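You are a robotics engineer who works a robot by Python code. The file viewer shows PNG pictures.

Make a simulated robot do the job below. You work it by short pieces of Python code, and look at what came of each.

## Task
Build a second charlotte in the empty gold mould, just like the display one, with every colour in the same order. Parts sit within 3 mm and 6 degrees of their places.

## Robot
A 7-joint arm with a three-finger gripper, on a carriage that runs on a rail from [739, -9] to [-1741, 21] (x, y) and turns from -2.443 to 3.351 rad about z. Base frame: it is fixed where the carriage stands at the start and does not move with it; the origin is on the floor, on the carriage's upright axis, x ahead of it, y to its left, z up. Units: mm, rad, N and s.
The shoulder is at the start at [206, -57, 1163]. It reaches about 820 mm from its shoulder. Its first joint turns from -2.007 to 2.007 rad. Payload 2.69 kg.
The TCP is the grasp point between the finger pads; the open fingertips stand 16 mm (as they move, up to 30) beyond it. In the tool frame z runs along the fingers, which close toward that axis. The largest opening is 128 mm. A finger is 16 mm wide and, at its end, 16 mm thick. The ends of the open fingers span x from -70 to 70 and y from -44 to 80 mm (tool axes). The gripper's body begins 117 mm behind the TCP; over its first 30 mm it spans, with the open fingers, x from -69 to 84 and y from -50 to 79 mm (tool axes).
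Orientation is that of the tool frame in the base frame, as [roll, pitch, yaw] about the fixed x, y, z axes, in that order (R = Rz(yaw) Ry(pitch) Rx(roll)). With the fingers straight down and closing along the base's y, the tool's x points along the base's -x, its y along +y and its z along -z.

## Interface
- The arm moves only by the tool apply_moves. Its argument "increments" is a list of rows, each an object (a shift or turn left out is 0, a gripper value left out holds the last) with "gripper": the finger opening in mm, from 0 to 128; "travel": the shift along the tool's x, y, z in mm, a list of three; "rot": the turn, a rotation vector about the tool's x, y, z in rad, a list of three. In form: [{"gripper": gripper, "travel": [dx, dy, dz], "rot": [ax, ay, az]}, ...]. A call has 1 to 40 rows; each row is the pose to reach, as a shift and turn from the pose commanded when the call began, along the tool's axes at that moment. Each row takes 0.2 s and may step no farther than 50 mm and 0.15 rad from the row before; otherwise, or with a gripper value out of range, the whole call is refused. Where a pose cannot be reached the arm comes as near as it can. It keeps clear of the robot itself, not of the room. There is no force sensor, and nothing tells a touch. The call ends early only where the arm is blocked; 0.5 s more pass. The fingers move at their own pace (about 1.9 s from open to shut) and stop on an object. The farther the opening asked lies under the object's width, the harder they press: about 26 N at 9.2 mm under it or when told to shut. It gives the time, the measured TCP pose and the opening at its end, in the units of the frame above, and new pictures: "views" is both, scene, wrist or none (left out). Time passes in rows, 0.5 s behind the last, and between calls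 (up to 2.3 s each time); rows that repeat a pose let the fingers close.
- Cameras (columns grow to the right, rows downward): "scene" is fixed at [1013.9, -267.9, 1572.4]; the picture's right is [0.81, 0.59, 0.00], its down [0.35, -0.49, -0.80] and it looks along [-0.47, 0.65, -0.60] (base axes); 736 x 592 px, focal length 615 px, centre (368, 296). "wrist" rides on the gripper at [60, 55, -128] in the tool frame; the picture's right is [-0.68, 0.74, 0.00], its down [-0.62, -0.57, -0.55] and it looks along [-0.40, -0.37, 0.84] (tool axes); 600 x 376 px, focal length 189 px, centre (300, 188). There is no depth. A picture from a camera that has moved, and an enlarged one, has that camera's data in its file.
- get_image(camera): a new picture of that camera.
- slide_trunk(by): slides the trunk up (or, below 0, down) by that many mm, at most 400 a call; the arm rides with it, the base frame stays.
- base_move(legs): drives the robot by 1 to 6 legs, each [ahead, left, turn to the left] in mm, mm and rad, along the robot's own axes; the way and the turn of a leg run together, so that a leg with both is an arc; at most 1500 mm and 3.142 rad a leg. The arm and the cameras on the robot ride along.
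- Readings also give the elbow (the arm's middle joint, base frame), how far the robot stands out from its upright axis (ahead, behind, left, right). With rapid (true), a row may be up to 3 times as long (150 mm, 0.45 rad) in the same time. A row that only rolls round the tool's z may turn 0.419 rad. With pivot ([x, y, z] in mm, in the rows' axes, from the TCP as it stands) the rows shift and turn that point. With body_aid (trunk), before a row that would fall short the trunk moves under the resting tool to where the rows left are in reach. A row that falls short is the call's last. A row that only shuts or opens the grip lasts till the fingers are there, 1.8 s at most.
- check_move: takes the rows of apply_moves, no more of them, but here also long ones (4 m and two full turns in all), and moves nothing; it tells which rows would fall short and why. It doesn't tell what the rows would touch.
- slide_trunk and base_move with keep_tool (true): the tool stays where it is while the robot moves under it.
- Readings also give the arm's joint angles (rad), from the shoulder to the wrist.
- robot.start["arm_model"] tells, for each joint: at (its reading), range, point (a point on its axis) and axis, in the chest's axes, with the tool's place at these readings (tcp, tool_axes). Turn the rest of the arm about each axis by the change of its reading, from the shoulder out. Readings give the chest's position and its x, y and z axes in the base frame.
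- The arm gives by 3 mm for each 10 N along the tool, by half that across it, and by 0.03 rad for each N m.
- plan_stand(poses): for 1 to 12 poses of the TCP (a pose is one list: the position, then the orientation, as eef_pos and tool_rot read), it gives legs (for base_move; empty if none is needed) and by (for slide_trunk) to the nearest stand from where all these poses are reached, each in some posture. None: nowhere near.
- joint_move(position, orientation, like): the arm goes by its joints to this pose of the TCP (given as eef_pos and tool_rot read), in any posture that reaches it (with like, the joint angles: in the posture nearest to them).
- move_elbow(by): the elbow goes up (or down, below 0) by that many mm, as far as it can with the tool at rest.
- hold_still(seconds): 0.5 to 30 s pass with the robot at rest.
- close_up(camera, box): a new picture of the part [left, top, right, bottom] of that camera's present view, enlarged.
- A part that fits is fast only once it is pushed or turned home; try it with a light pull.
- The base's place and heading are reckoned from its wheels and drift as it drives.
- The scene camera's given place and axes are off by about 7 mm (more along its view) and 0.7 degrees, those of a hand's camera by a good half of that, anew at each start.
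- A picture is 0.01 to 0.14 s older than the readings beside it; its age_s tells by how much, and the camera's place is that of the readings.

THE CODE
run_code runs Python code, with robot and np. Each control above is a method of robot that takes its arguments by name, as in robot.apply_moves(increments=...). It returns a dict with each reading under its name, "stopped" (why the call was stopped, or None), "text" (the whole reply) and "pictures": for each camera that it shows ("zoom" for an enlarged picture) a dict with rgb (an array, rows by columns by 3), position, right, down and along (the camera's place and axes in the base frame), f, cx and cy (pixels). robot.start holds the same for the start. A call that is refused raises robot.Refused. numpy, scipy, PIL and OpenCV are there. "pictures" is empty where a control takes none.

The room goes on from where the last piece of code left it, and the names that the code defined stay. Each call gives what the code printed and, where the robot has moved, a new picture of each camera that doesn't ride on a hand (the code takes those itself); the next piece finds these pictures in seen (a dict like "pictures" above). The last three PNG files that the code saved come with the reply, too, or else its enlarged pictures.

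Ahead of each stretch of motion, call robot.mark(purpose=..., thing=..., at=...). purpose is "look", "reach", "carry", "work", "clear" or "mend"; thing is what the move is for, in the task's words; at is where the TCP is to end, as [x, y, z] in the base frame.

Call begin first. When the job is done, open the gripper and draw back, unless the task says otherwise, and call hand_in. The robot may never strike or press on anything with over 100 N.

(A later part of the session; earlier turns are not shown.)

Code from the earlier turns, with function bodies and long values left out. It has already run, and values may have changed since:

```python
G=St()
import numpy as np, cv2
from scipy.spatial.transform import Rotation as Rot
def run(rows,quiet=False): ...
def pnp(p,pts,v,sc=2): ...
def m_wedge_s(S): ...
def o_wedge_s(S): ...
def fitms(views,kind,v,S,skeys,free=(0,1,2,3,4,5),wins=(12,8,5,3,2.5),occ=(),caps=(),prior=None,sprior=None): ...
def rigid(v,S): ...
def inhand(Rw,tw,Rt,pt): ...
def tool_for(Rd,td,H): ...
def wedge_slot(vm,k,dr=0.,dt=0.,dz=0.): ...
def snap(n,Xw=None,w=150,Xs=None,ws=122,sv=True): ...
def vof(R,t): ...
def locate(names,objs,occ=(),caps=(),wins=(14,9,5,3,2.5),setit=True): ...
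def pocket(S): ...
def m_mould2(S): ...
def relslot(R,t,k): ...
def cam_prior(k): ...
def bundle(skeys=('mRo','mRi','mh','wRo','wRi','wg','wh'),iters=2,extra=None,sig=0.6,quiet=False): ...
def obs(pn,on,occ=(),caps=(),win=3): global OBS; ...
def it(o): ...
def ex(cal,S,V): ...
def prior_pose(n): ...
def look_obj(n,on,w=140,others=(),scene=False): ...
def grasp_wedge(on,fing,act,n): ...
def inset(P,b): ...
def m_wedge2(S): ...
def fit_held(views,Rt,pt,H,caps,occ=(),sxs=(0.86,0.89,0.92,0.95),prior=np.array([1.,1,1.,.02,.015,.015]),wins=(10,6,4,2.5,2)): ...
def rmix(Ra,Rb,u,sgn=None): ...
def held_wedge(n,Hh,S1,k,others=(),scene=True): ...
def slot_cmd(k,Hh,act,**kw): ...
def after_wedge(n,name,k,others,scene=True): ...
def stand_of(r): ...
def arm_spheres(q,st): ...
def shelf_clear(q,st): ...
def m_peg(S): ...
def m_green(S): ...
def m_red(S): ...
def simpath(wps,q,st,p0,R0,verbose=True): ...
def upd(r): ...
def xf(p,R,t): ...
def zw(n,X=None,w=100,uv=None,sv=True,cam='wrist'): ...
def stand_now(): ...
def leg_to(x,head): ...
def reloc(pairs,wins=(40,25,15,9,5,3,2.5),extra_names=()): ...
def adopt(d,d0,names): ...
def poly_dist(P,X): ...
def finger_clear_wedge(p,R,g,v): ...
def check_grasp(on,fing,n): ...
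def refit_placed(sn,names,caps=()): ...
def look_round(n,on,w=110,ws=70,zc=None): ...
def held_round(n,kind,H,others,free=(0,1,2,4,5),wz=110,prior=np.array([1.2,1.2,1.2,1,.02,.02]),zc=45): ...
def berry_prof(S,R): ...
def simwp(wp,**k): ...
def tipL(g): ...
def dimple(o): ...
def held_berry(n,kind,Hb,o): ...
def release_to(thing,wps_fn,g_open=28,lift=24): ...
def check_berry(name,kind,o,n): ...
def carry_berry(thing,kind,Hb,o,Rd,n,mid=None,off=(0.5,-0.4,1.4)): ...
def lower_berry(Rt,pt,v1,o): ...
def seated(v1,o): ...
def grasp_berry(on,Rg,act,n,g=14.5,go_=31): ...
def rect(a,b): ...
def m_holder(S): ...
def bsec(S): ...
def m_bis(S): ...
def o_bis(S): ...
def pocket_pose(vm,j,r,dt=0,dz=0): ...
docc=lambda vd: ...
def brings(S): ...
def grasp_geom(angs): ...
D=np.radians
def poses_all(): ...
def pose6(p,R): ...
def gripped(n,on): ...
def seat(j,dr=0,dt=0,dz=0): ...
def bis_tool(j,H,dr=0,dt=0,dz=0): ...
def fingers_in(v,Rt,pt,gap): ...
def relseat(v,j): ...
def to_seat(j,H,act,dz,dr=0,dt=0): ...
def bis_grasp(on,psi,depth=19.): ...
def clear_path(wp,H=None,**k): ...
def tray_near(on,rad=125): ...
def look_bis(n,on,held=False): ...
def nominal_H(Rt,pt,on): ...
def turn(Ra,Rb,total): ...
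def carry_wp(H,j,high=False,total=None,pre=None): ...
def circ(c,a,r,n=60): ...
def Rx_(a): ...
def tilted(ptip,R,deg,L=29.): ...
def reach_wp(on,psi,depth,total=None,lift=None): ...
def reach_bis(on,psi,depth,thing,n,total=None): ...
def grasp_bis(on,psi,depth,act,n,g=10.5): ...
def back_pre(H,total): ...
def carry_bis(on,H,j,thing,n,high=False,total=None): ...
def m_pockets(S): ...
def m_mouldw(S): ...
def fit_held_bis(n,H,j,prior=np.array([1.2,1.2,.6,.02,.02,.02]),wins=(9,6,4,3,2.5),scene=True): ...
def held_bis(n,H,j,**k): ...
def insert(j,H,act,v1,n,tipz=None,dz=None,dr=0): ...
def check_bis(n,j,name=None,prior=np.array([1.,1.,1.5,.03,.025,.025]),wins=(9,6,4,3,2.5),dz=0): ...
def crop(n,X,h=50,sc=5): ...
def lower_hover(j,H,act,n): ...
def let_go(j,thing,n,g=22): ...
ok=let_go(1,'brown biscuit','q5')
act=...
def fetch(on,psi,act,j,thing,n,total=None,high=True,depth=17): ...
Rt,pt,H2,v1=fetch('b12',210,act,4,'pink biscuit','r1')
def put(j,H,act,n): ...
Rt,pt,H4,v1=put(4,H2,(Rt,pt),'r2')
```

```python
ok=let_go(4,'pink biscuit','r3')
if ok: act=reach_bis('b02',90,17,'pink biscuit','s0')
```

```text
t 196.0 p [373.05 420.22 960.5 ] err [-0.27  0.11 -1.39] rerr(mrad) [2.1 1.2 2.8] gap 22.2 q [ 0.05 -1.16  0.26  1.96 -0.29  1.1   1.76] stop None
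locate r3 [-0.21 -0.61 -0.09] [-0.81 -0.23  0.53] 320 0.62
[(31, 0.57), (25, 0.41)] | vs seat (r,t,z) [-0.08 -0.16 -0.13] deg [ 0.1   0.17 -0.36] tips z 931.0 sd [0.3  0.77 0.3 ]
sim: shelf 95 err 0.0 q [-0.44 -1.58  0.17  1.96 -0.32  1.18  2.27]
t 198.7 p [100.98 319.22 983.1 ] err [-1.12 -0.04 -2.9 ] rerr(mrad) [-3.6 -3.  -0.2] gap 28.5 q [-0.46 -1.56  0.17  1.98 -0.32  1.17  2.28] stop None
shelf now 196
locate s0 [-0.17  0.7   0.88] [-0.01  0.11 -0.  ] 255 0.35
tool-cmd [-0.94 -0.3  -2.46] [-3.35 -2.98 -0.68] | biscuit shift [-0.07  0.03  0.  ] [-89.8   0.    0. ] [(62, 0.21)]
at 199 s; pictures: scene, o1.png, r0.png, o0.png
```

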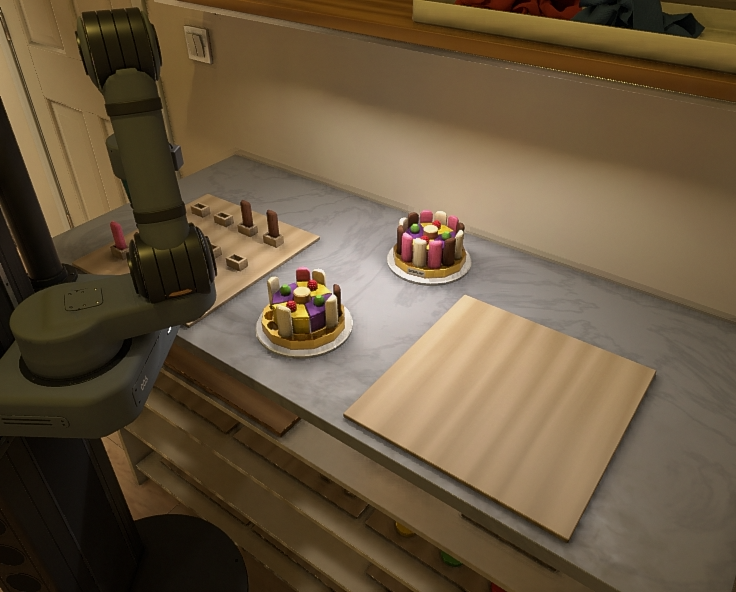

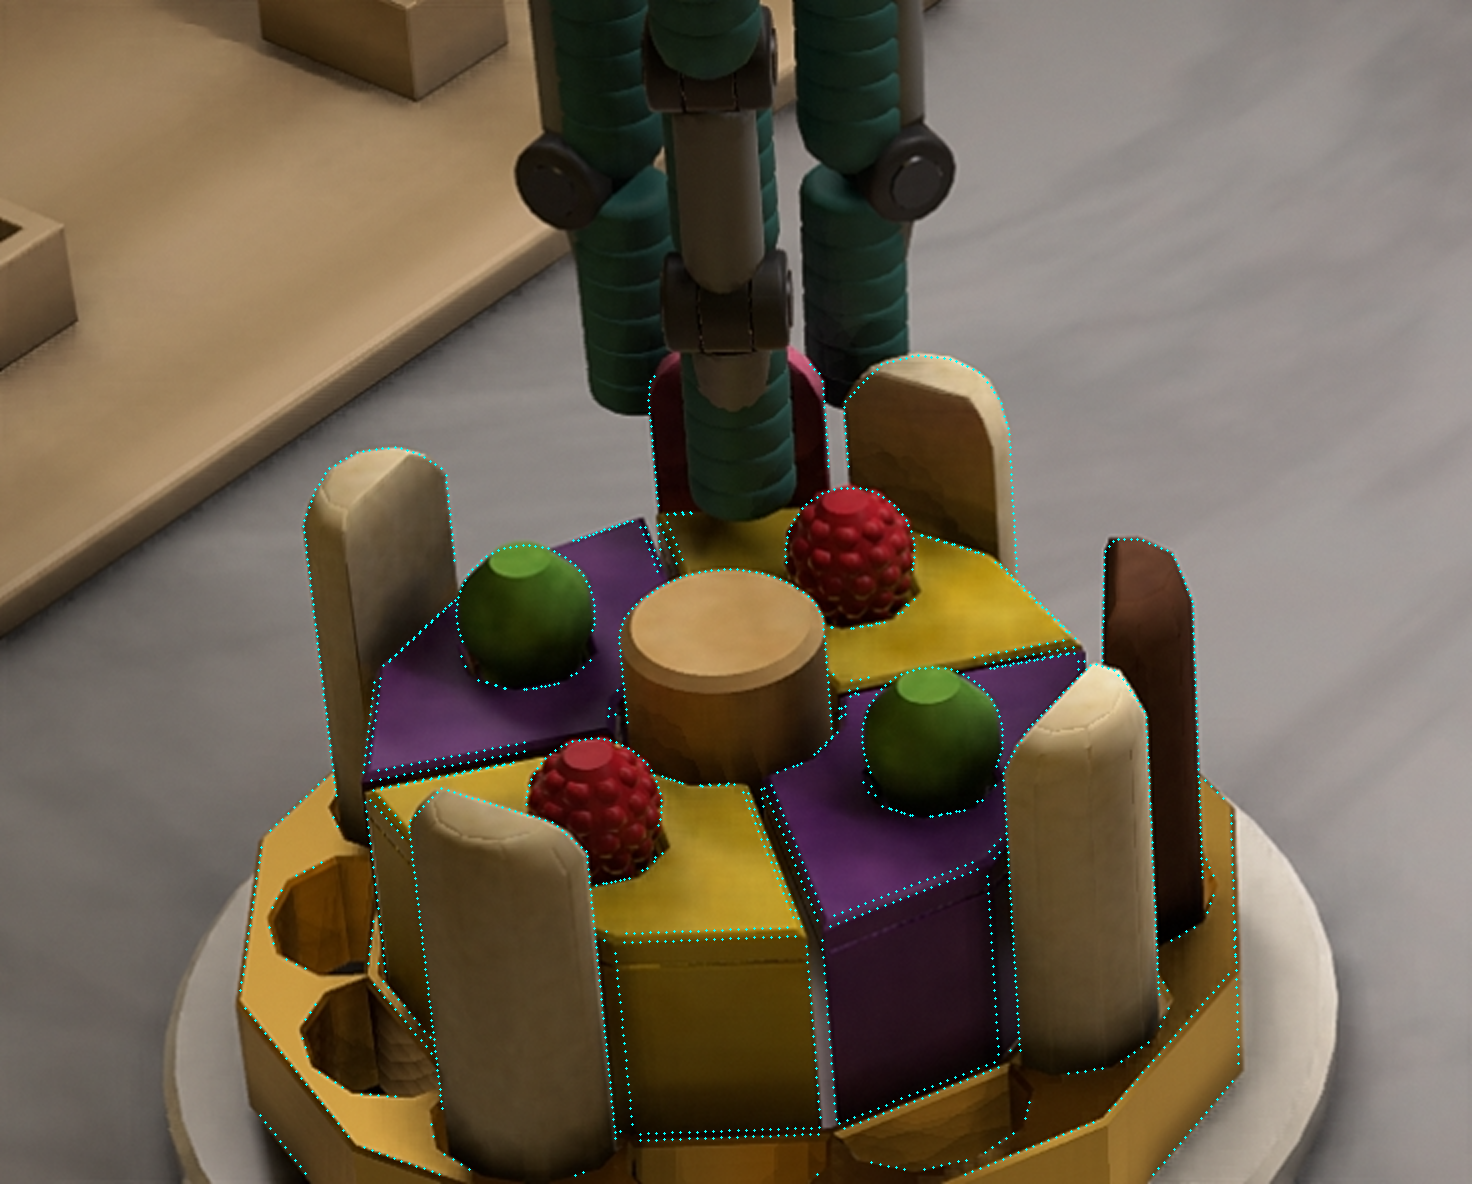

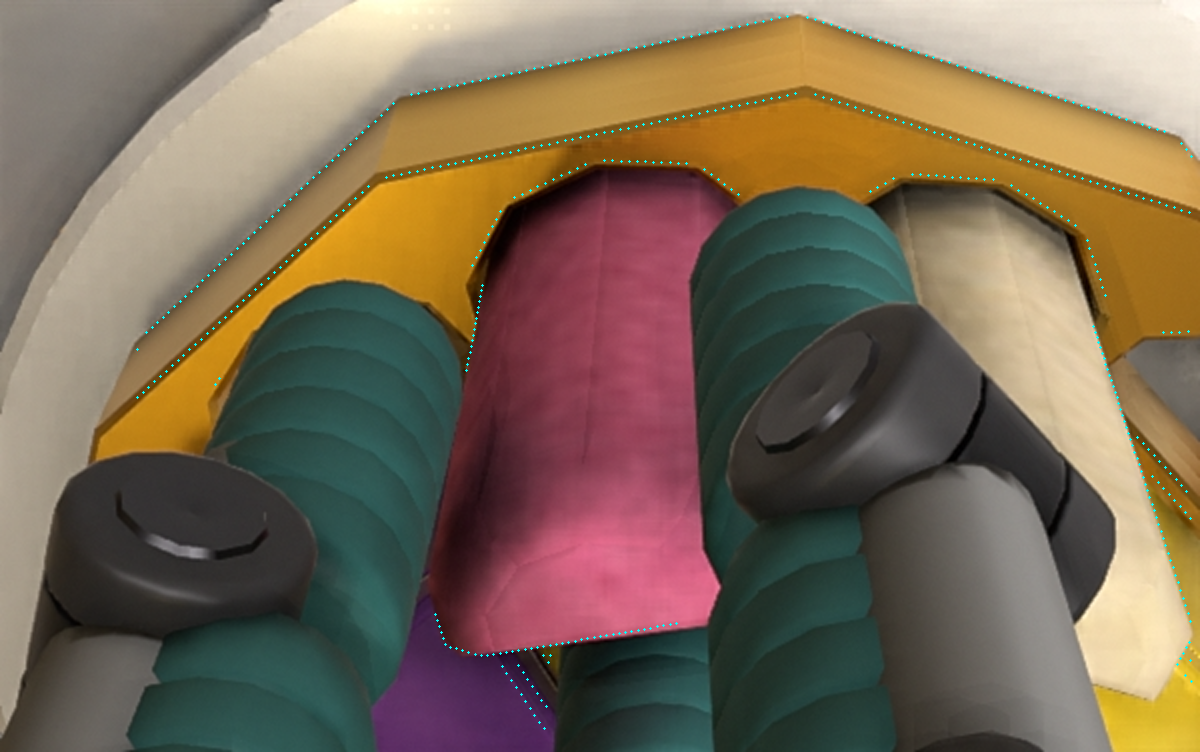

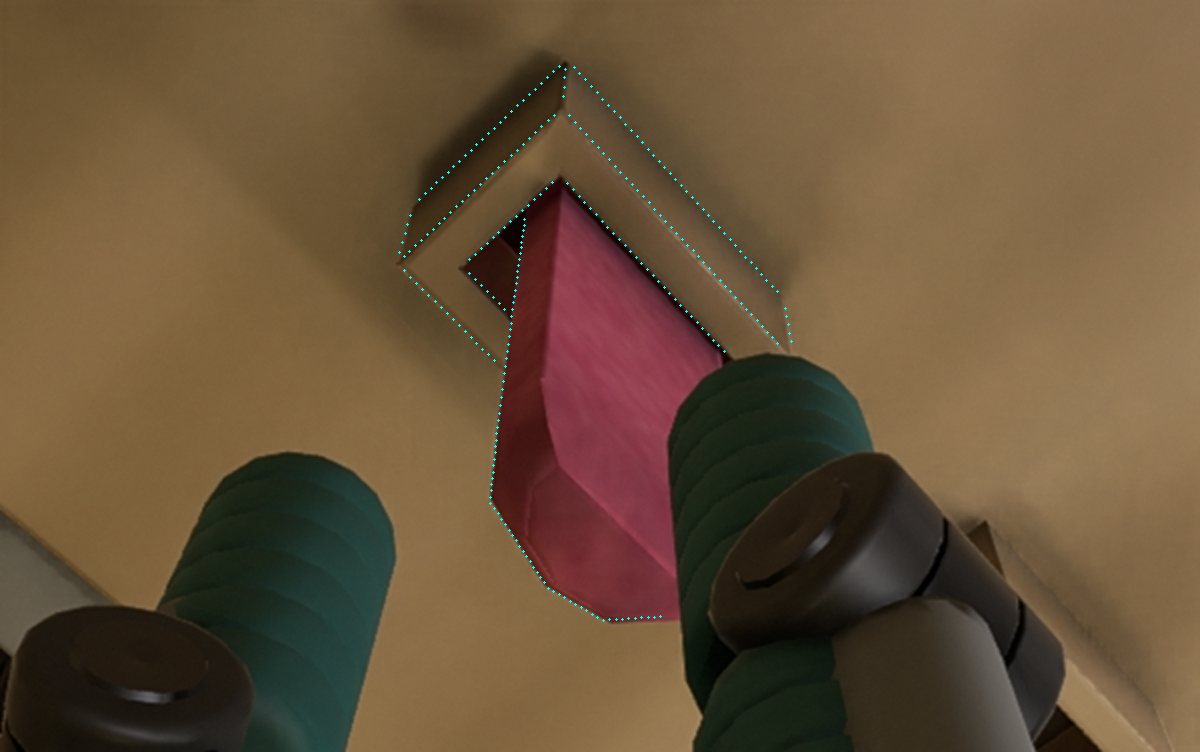

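```python
Rt,pt,H2,v1=fetch('b02',90,act,2,'pink biscuit','s1',total=D(158.4))
```

```text
sim: shelf 196 err 0.0 q [-0.43 -1.58  0.21  2.03 -0.28  1.05  2.31]
t 200.4 p [103.18 319.12 959.3 ] err [ 0.21 -0.47 -1.24] rerr(mrad) [-2.7 -2.   2.5] gap 16.3 q [-0.43 -1.59  0.21  2.04 -0.28  1.04  2.31] stop None
locate s1g [-0.56  0.22  0.52] [ 0.13  0.3  -0.21] 238 0.34
tool-cmd [-0.28 -0.24 -1.75] [-0.5  -1.89  5.47] | biscuit shift [-0.19 -0.03 -0.01] [-90.5  -0.4   0.4] [(56, 0.22)]
[[-7.8, 0.1, 61.0], [16.7, -13.4, 60.7], [16.2, 14.5, 60.9]] gap 16.3
nominal [ 0.    1.64 88.89] measured [ 0.74  1.31 88.9 ] [0.51 0.34 0.99]
sim: shelf 82 err 0.0 q [ 0.12 -1.05  0.22  1.63 -0.45  1.54 -1.72]
24 rows: [102, 321, 876] [102, 321, 889] [105, 322, 908] [115, 325, 936] [129, 330, 948] [143, 335, 959] [160, 340, 959] [176, 345, 959] [193, 351, 960] [210, 356, 960] [227, 361, 960] [244, 366, 960] [261, 372, 961] [278, 377, 961] [295, 382, 961] [312, 388, 960] [329, 393, 960] [346, 398, 959] [363, 404, 959] [380, 409, 958] [397, 415, 958] [414, 420, 958] [430, 425, 957] [436, 427, 957]
t 205.7 p [ 437.64  426.65 1045.8 ] err [ 1.48 -1.91 -0.02] rerr(mrad) [ 2.9 -6.5  1.1] gap 16.3 q [ 0.12 -1.04  0.21  1.65 -0.45  1.52 -1.71] stop None
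locate s1h [-0.39 -1.69  0.05] [-0.57 -0.04 -0.46] 1108 0.55
tool-cmd [ 0.15 -1.47 -0.93] [(114, 0.26), (99, 0.53)] | vs seat (r,t,z) [ 0.62 -1.23 85.74] deg [-0.16 -0.65 -0.24] | in hand [ 0.46  1.28 88.22] change [ 0.09 -0.19 -0.67] [ 0.5  -0.13  0.21] tips z 1016.9 sd [0.09 0.1  0.21]
at 206 s; pictures: scene, r0.png, o0.png, o1.png
```

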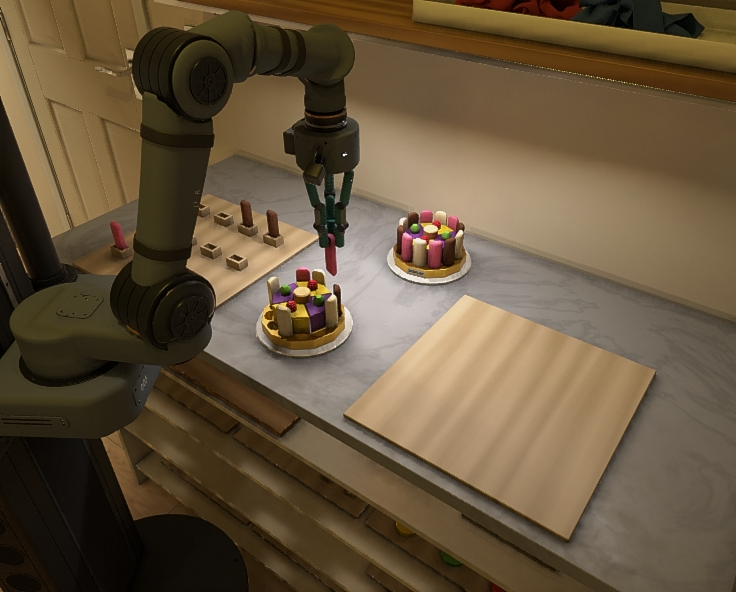

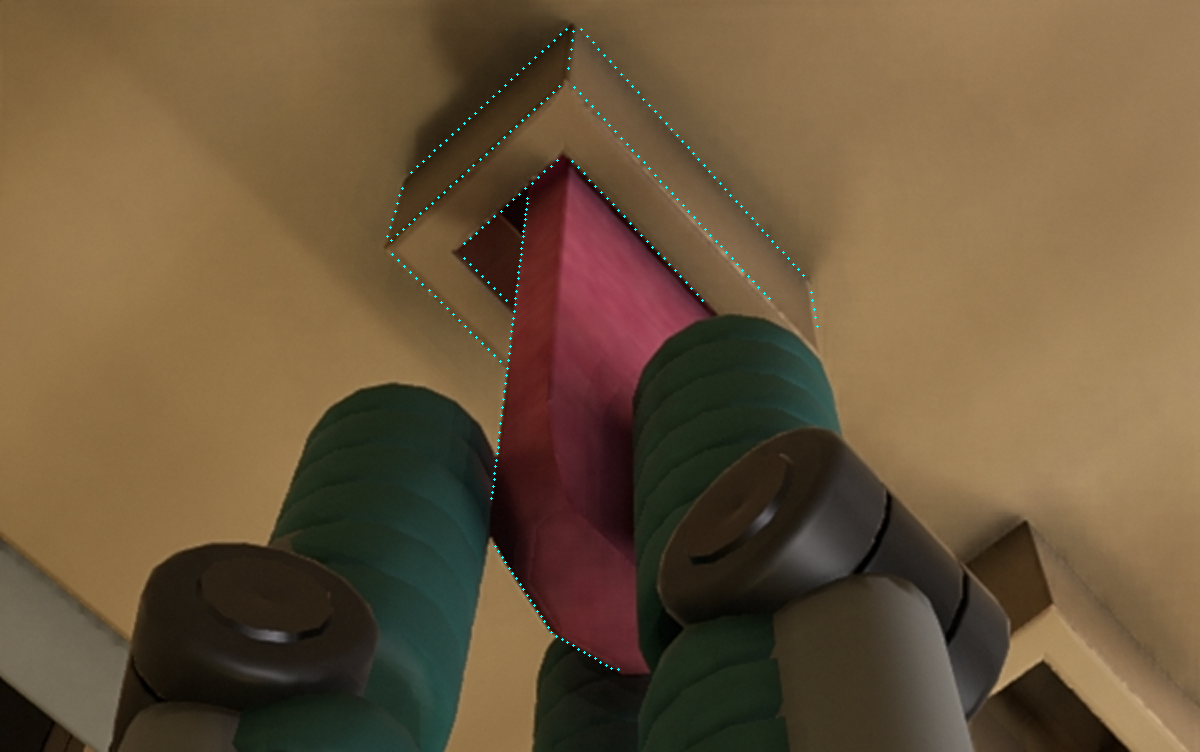

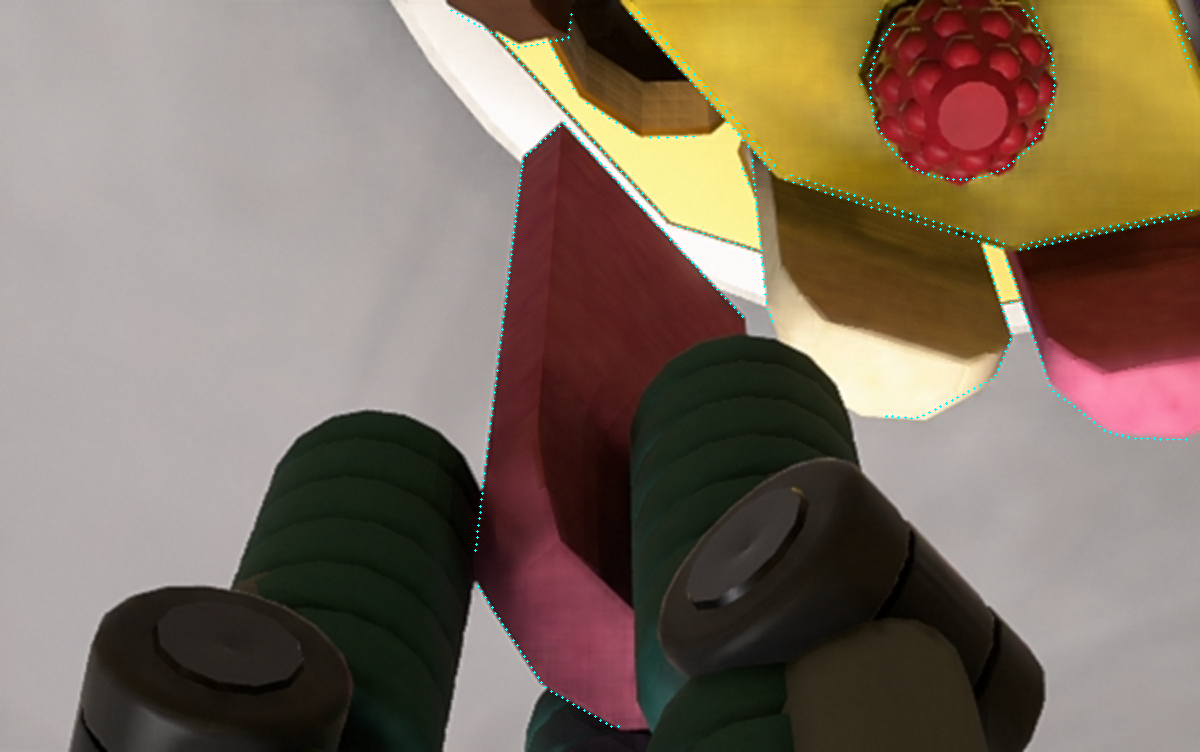

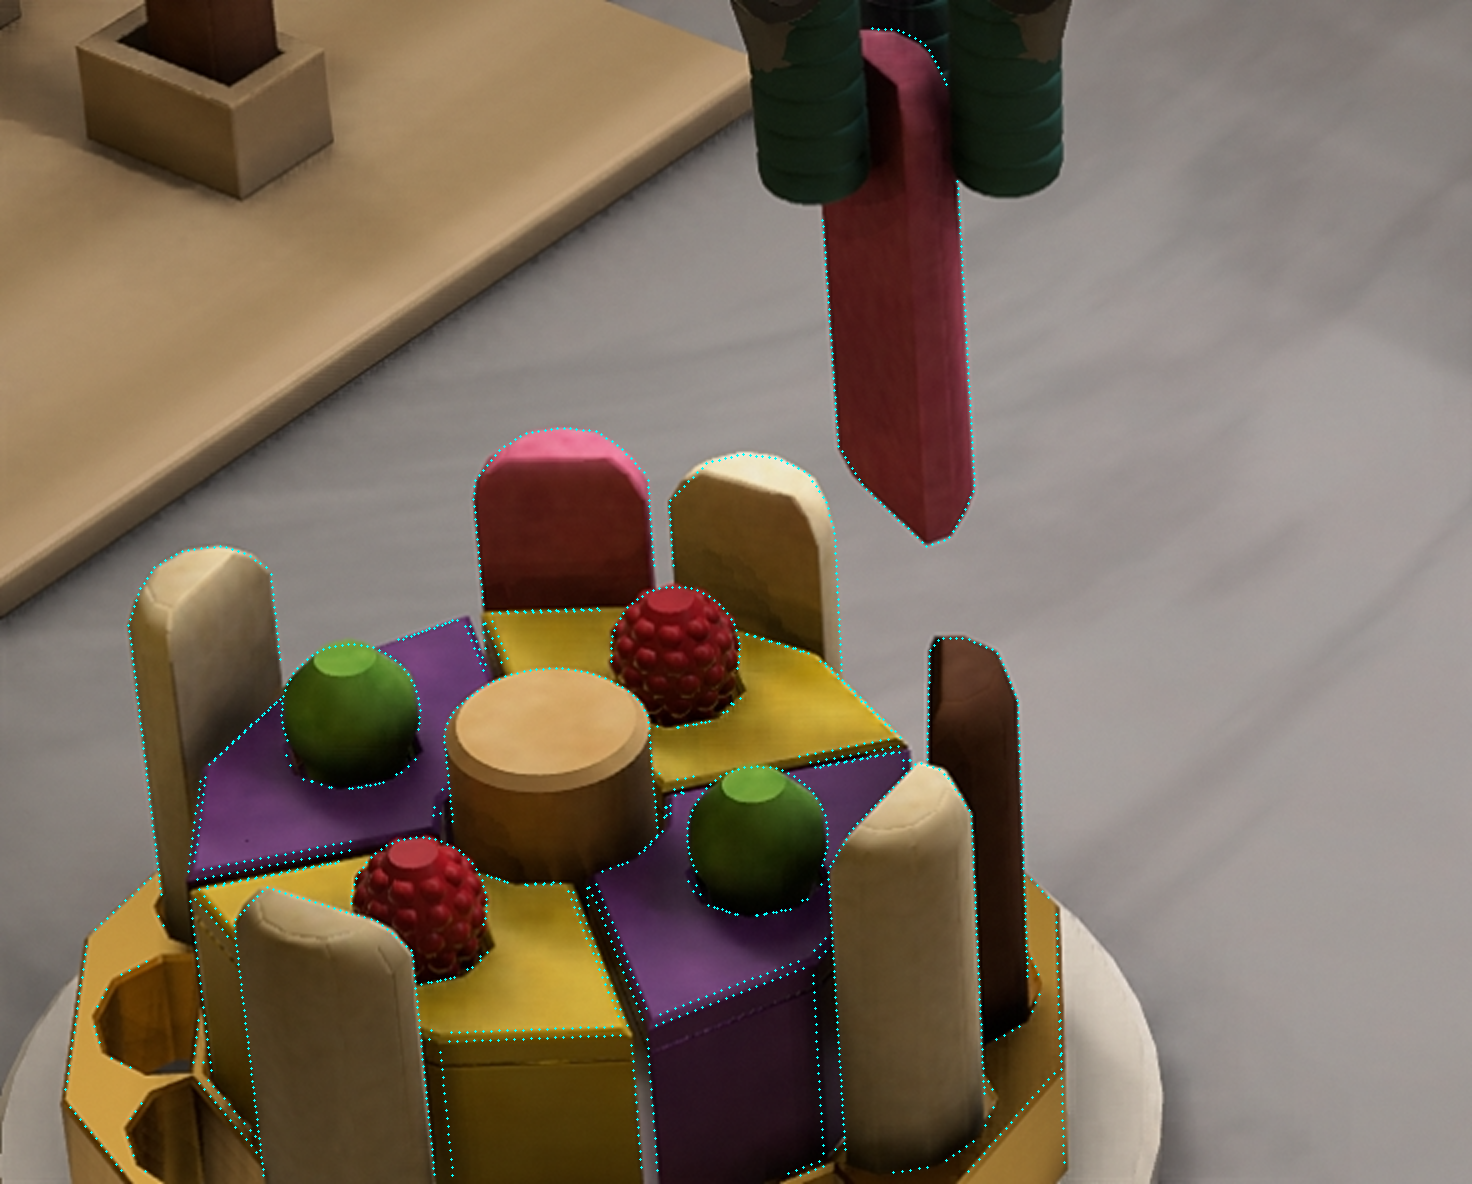

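```python
Rt,pt,H4,v1=put(2,H2,(Rt,pt),'s2')
```

```text
t 207.2 p [435.34 427.75 984.8 ] err [-0.18 -1.9  -1.26] rerr(mrad) [-1.   2.6  2. ] gap 16.3 q [ 0.16 -1.09  0.3   1.79 -0.34  1.26 -1.62] stop None
locate s2a [ 0.17 -2.34 -0.49] [ 0.16 -1.87  1.94] 1353 0.61
tool-cmd [-1.19 -1.59 -1.92] [(61, 0.25), (30, 0.28)] | vs seat (r,t,z) [-0.56  1.65 24.94] deg [ 0.34  0.27 -0.34] | in hand [ 0.55  1.37 88.29] change [0.09 0.09 0.06] [-0.09  0.01  0.58] tips z 956.1 sd [0.15 0.23 0.23]
t 208.7 p [436.04 427.85 960.  ] err [-0.57 -1.52 -1.32] rerr(mrad) [ 0.9  0.8 -3. ] gap 16.3 q [ 0.18 -1.12  0.33  1.84 -0.3   1.14 -1.58] stop None
locate s2b [-0.89 -3.07  0.52] [ 0.05 -1.29  1.34] 1402 0.57
tool-cmd [-1.19 -1.52 -1.37] [(39, 0.28), (4, 0.37)] | vs seat (r,t,z) [-0.    0.22  0.71] deg [ 0.15  0.1  -0.37] | in hand [ 0.44  1.56 88.33] change [-0.11  0.18  0.04] [-0.18 -0.1   0.13] tips z 932.0 sd [0.56 0.65 0.37]
at 209 s; pictures: scene, r0.png, o0.png, o1.png
```

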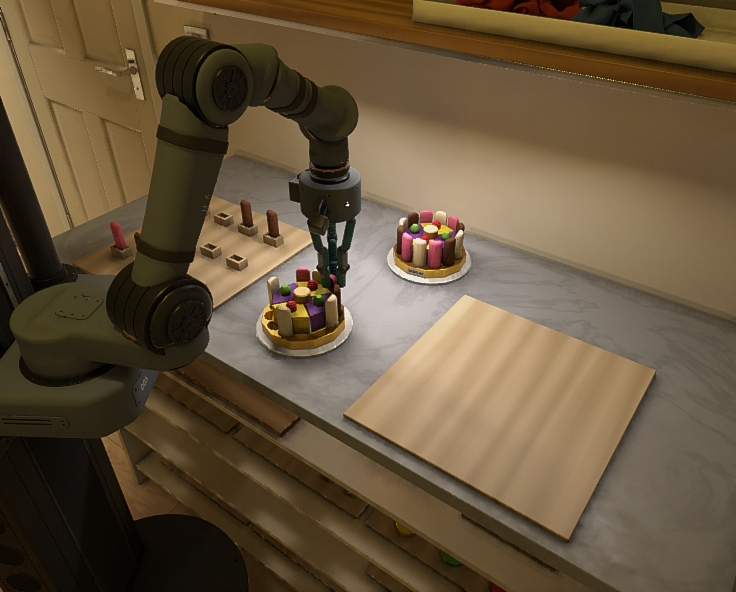

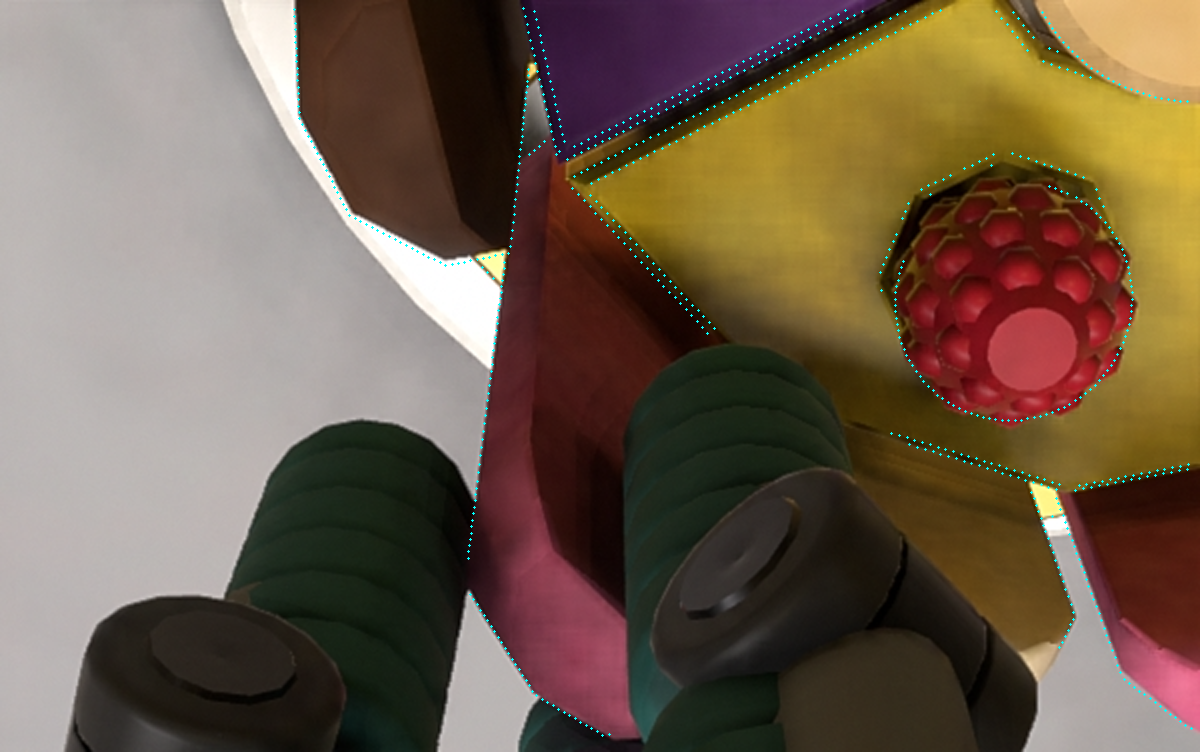

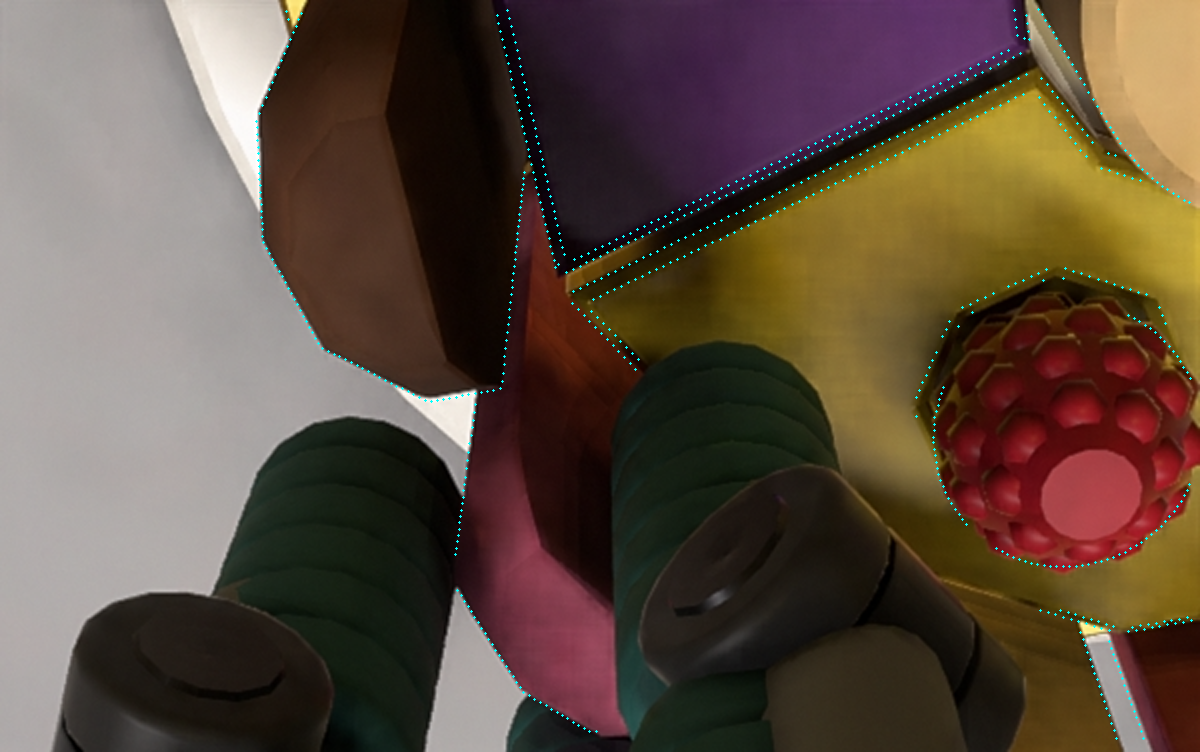

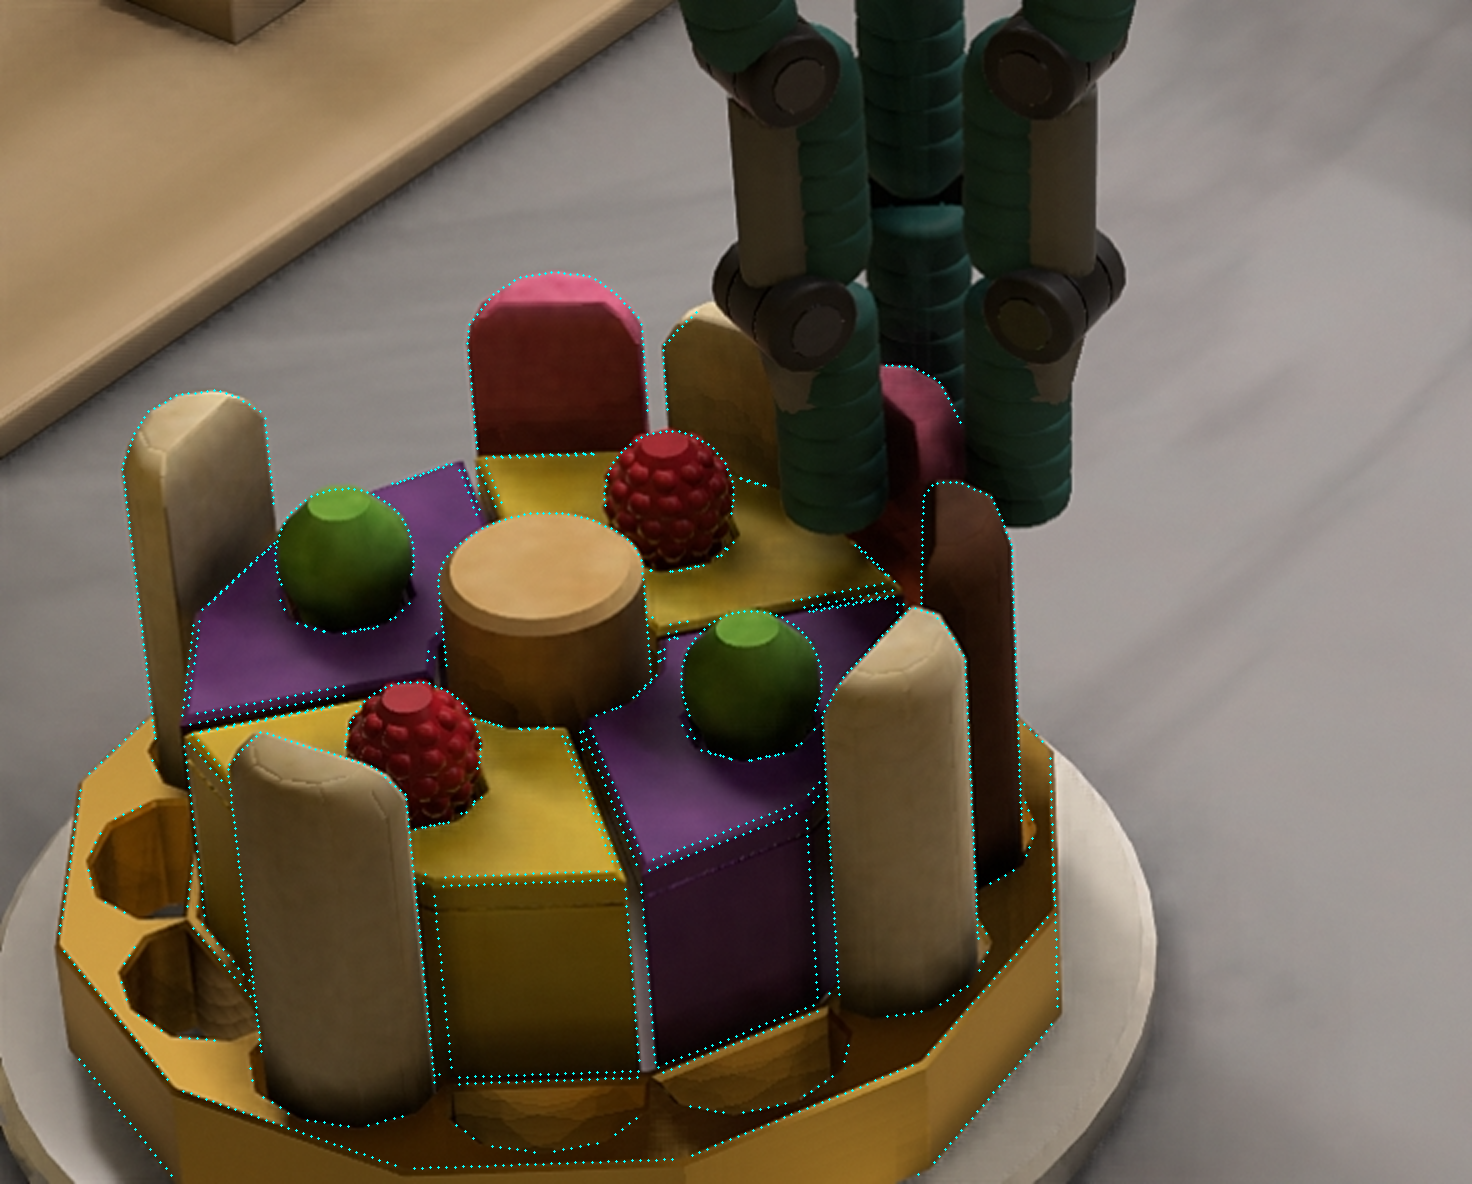

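```python
ok=let_go(2,'pink biscuit','s3')
if ok: act=reach_bis('b23',210,17,'brown biscuit','t0')
```

```text
t 209.3 p [436.04 427.75 960.2 ] err [-0.57 -1.62 -1.12] rerr(mrad) [ 0.9  0.8 -3. ] gap 22.2 q [ 0.18 -1.12  0.33  1.84 -0.3   1.14 -1.58] stop None
locate s3 [-0.9  -2.97  0.5 ] [-0.07 -1.24  1.21] 1344 0.57
[(47, 0.19), (12, 0.27)] | vs seat (r,t,z) [-0.31 -0.04  0.25] deg [ 0.43 -0.12 -0.92] tips z 931.5 sd [0.74 0.85 0.43]
sim: shelf 32 err 0.0 q [-0.33 -1.18  0.47  1.52 -0.42  1.2  -0.29]
t 211.8 p [176.7  533.75 985.7 ] err [-1.   -0.91  0.06] rerr(mrad) [ 1.2 -5.7  5.4] gap 28.3 q [-0.31 -1.21  0.48  1.5  -0.43  1.21 -0.28] stop None
shelf now 34
locate t0 [-0.22 -1.53  0.82] [-0.57  0.17 -0.03] 239 0.24
tool-cmd [-1.4  -0.71  0.23] [ 0.22 -4.65  6.92] | biscuit shift [ 0.02 -0.02  0.  ] [-89.7   0.    0. ] [(82, 0.11)]
at 212 s; pictures: scene, o1.png, r0.png, o0.png
```

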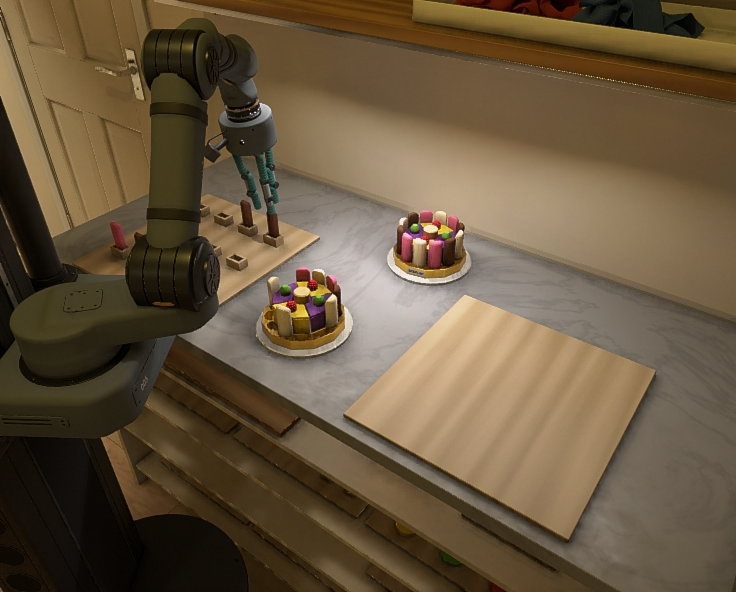

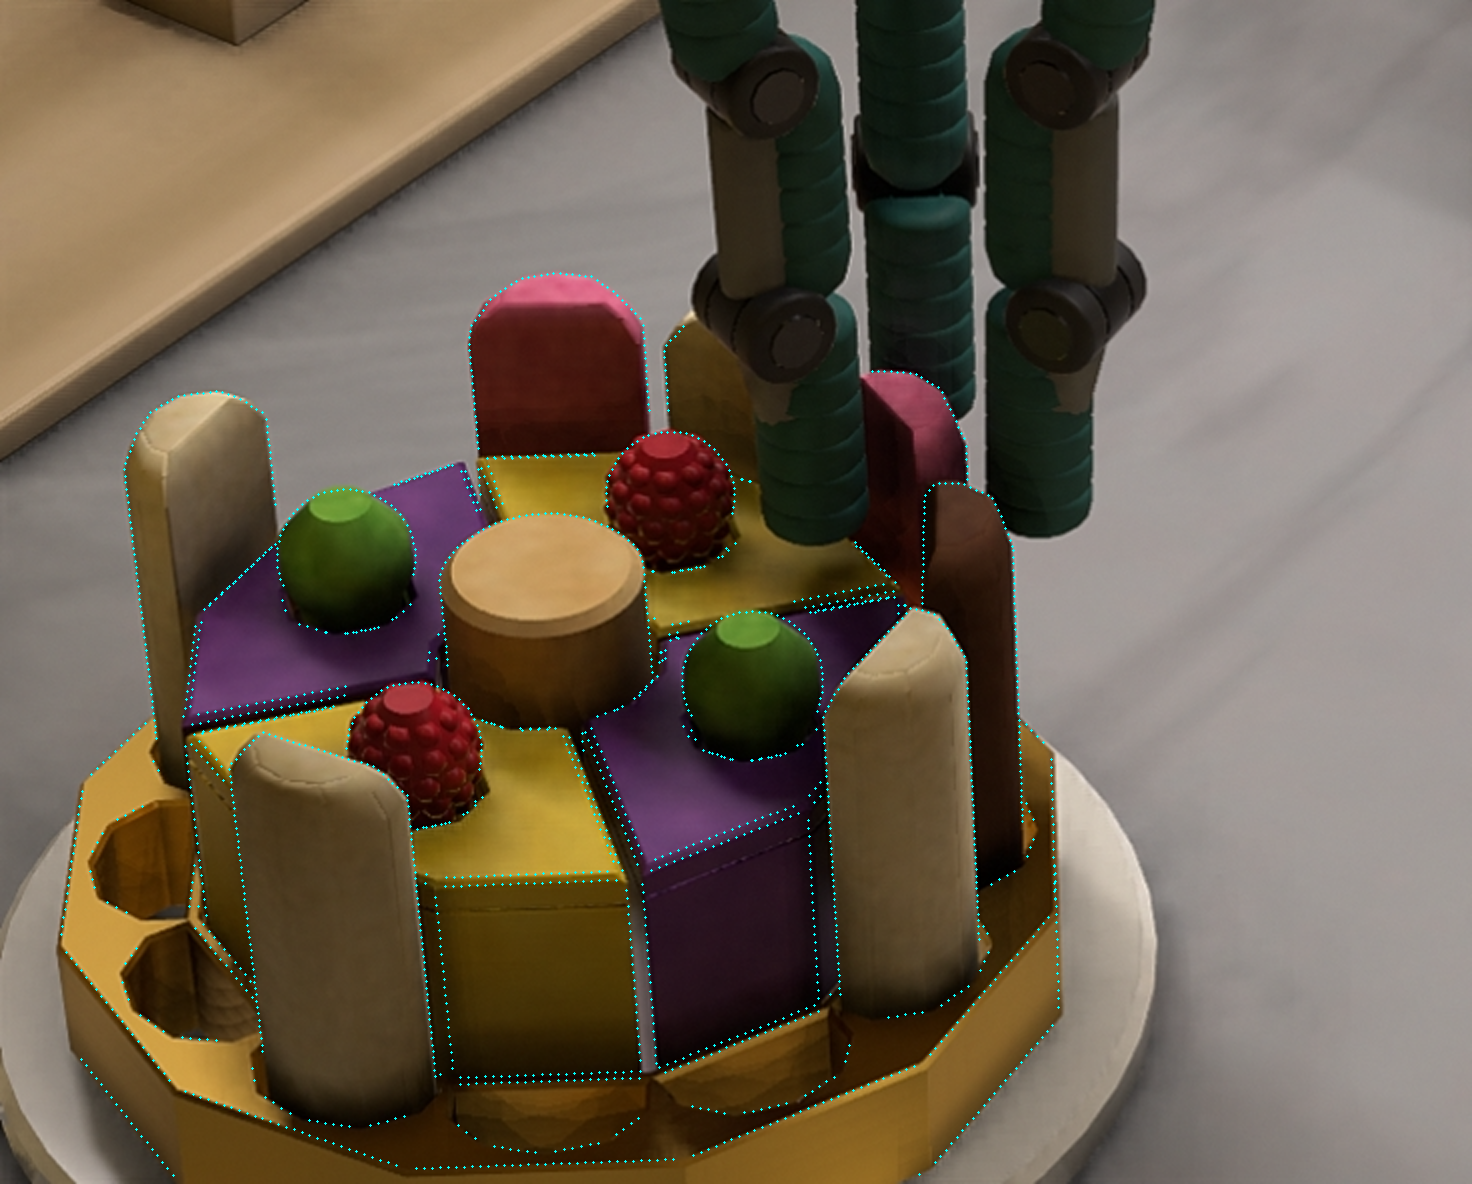

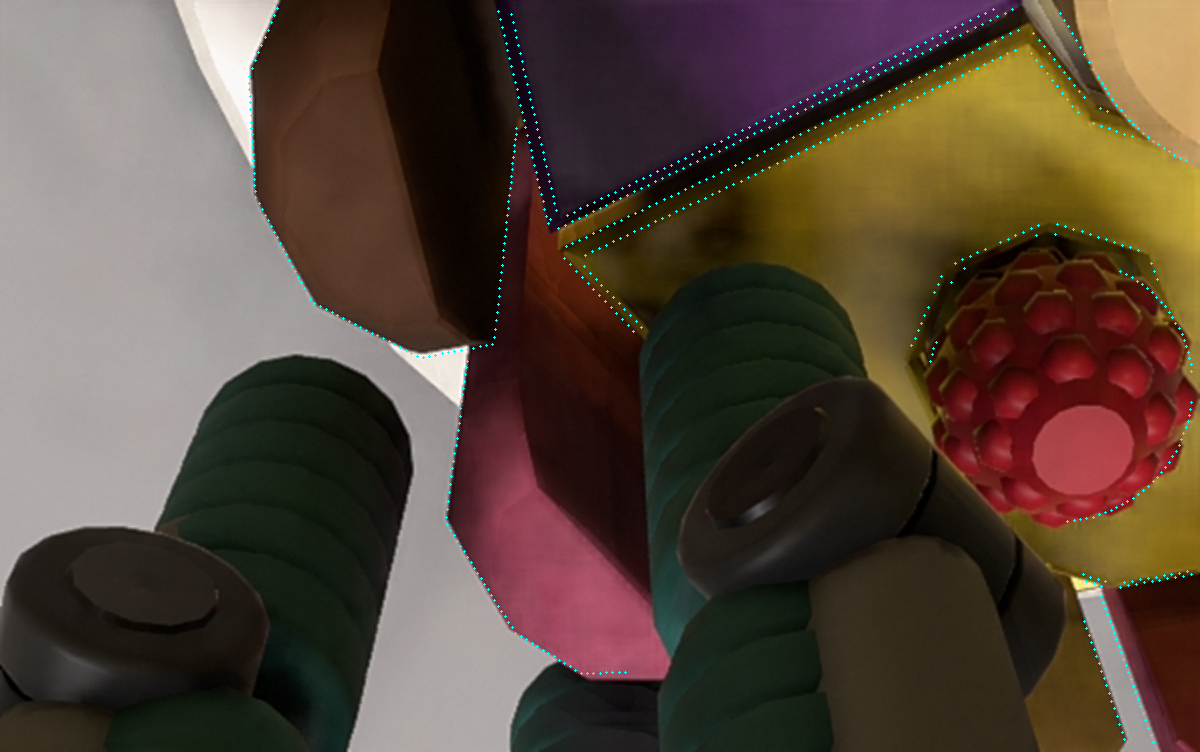

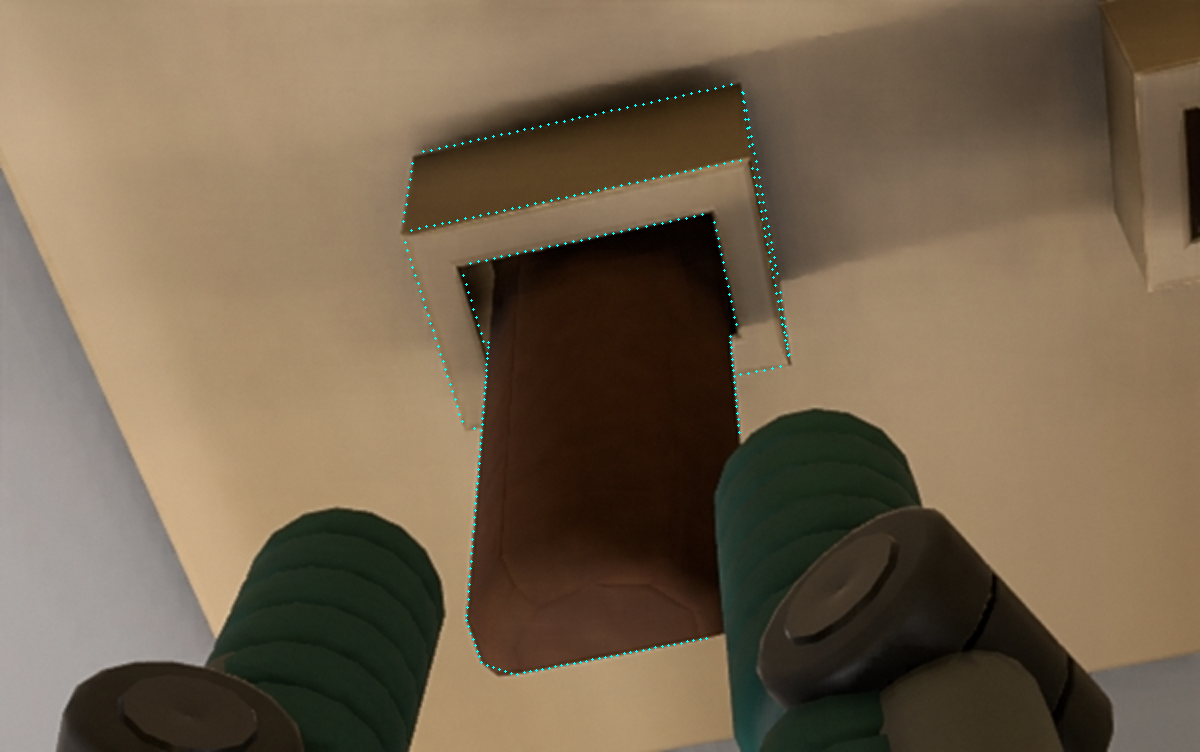

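```python
Rt,pt,H2,v1=fetch('b23',210,act,5,'brown biscuit','t1')
```

```text
sim: shelf 20 err 0.0 q [-0.4  -1.05  0.61  1.37 -0.38  1.37 -0.46]
t 213.8 p [178.9  537.55 956.9 ] err [-0.22 -2.35 -0.95] rerr(mrad) [-0.2 -0.8  1.1] gap 15.9 q [-0.39 -1.05  0.61  1.38 -0.38  1.36 -0.45] stop None
locate t1g [-0.75 -2.94 -0.62] [-1.23  0.24  0.33] 136 0.28
tool-cmd [-1.42 -1.85 -0.63] [-1.3  -1.56  2.11] | biscuit shift [ 0.42 -0.39 -0.01] [-90.5   0.5   0.2] [(10, 0.04)]
[[16.6, -14.4, 59.4], [16.3, 13.2, 59.5], [-7.5, -0.8, 59.2]] gap 15.9
nominal [-1.42 -0.82 87.31] measured [-1.89 -1.79 87.32] [ 0.2  -0.52  0.51]
sim: shelf 20 err 0.0 q [-0.   -1.18  0.05  1.87 -0.41  1.45  1.19]
19 rows: [179, 542, 873] [179, 542, 881] [179, 541, 891] [181, 531, 912] [190, 514, 938] [209, 496, 954] [224, 485, 960] [236, 477, 960] [248, 469, 960] [260, 461, 961] [271, 453, 961] [283, 445, 961] [295, 436, 961] [306, 427, 960] [317, 419, 959] [329, 410, 958] [340, 401, 958] [349, 394, 957] [353, 391, 957]
t 218.1 p [ 351.76  388.92 1041.2 ] err [ 0.38 -2.92 -3.06] rerr(mrad) [-2.7 -4.   2.3] gap 15.9 q [-0.03 -1.15  0.03  1.9  -0.41  1.45  1.19] stop None
locate t1h [-0.14  0.81 -0.18] [ 0.6   0.23 -0.12] 676 0.54
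tool-cmd [-0.09 -2.71 -1.98] [(69, 0.29), (102, 0.28)] | vs seat (r,t,z) [ 0.17  2.07 85.43] deg [0.21 0.86 0.54] | in hand [-2.08 -0.9  85.91] change [-0.43  0.4  -1.41] [ 0.49 -0.53 -0.52] tips z 1014.3 sd [0.06 0.09 0.12]
at 218 s; pictures: scene, r0.png, o0.png, o1.png
```

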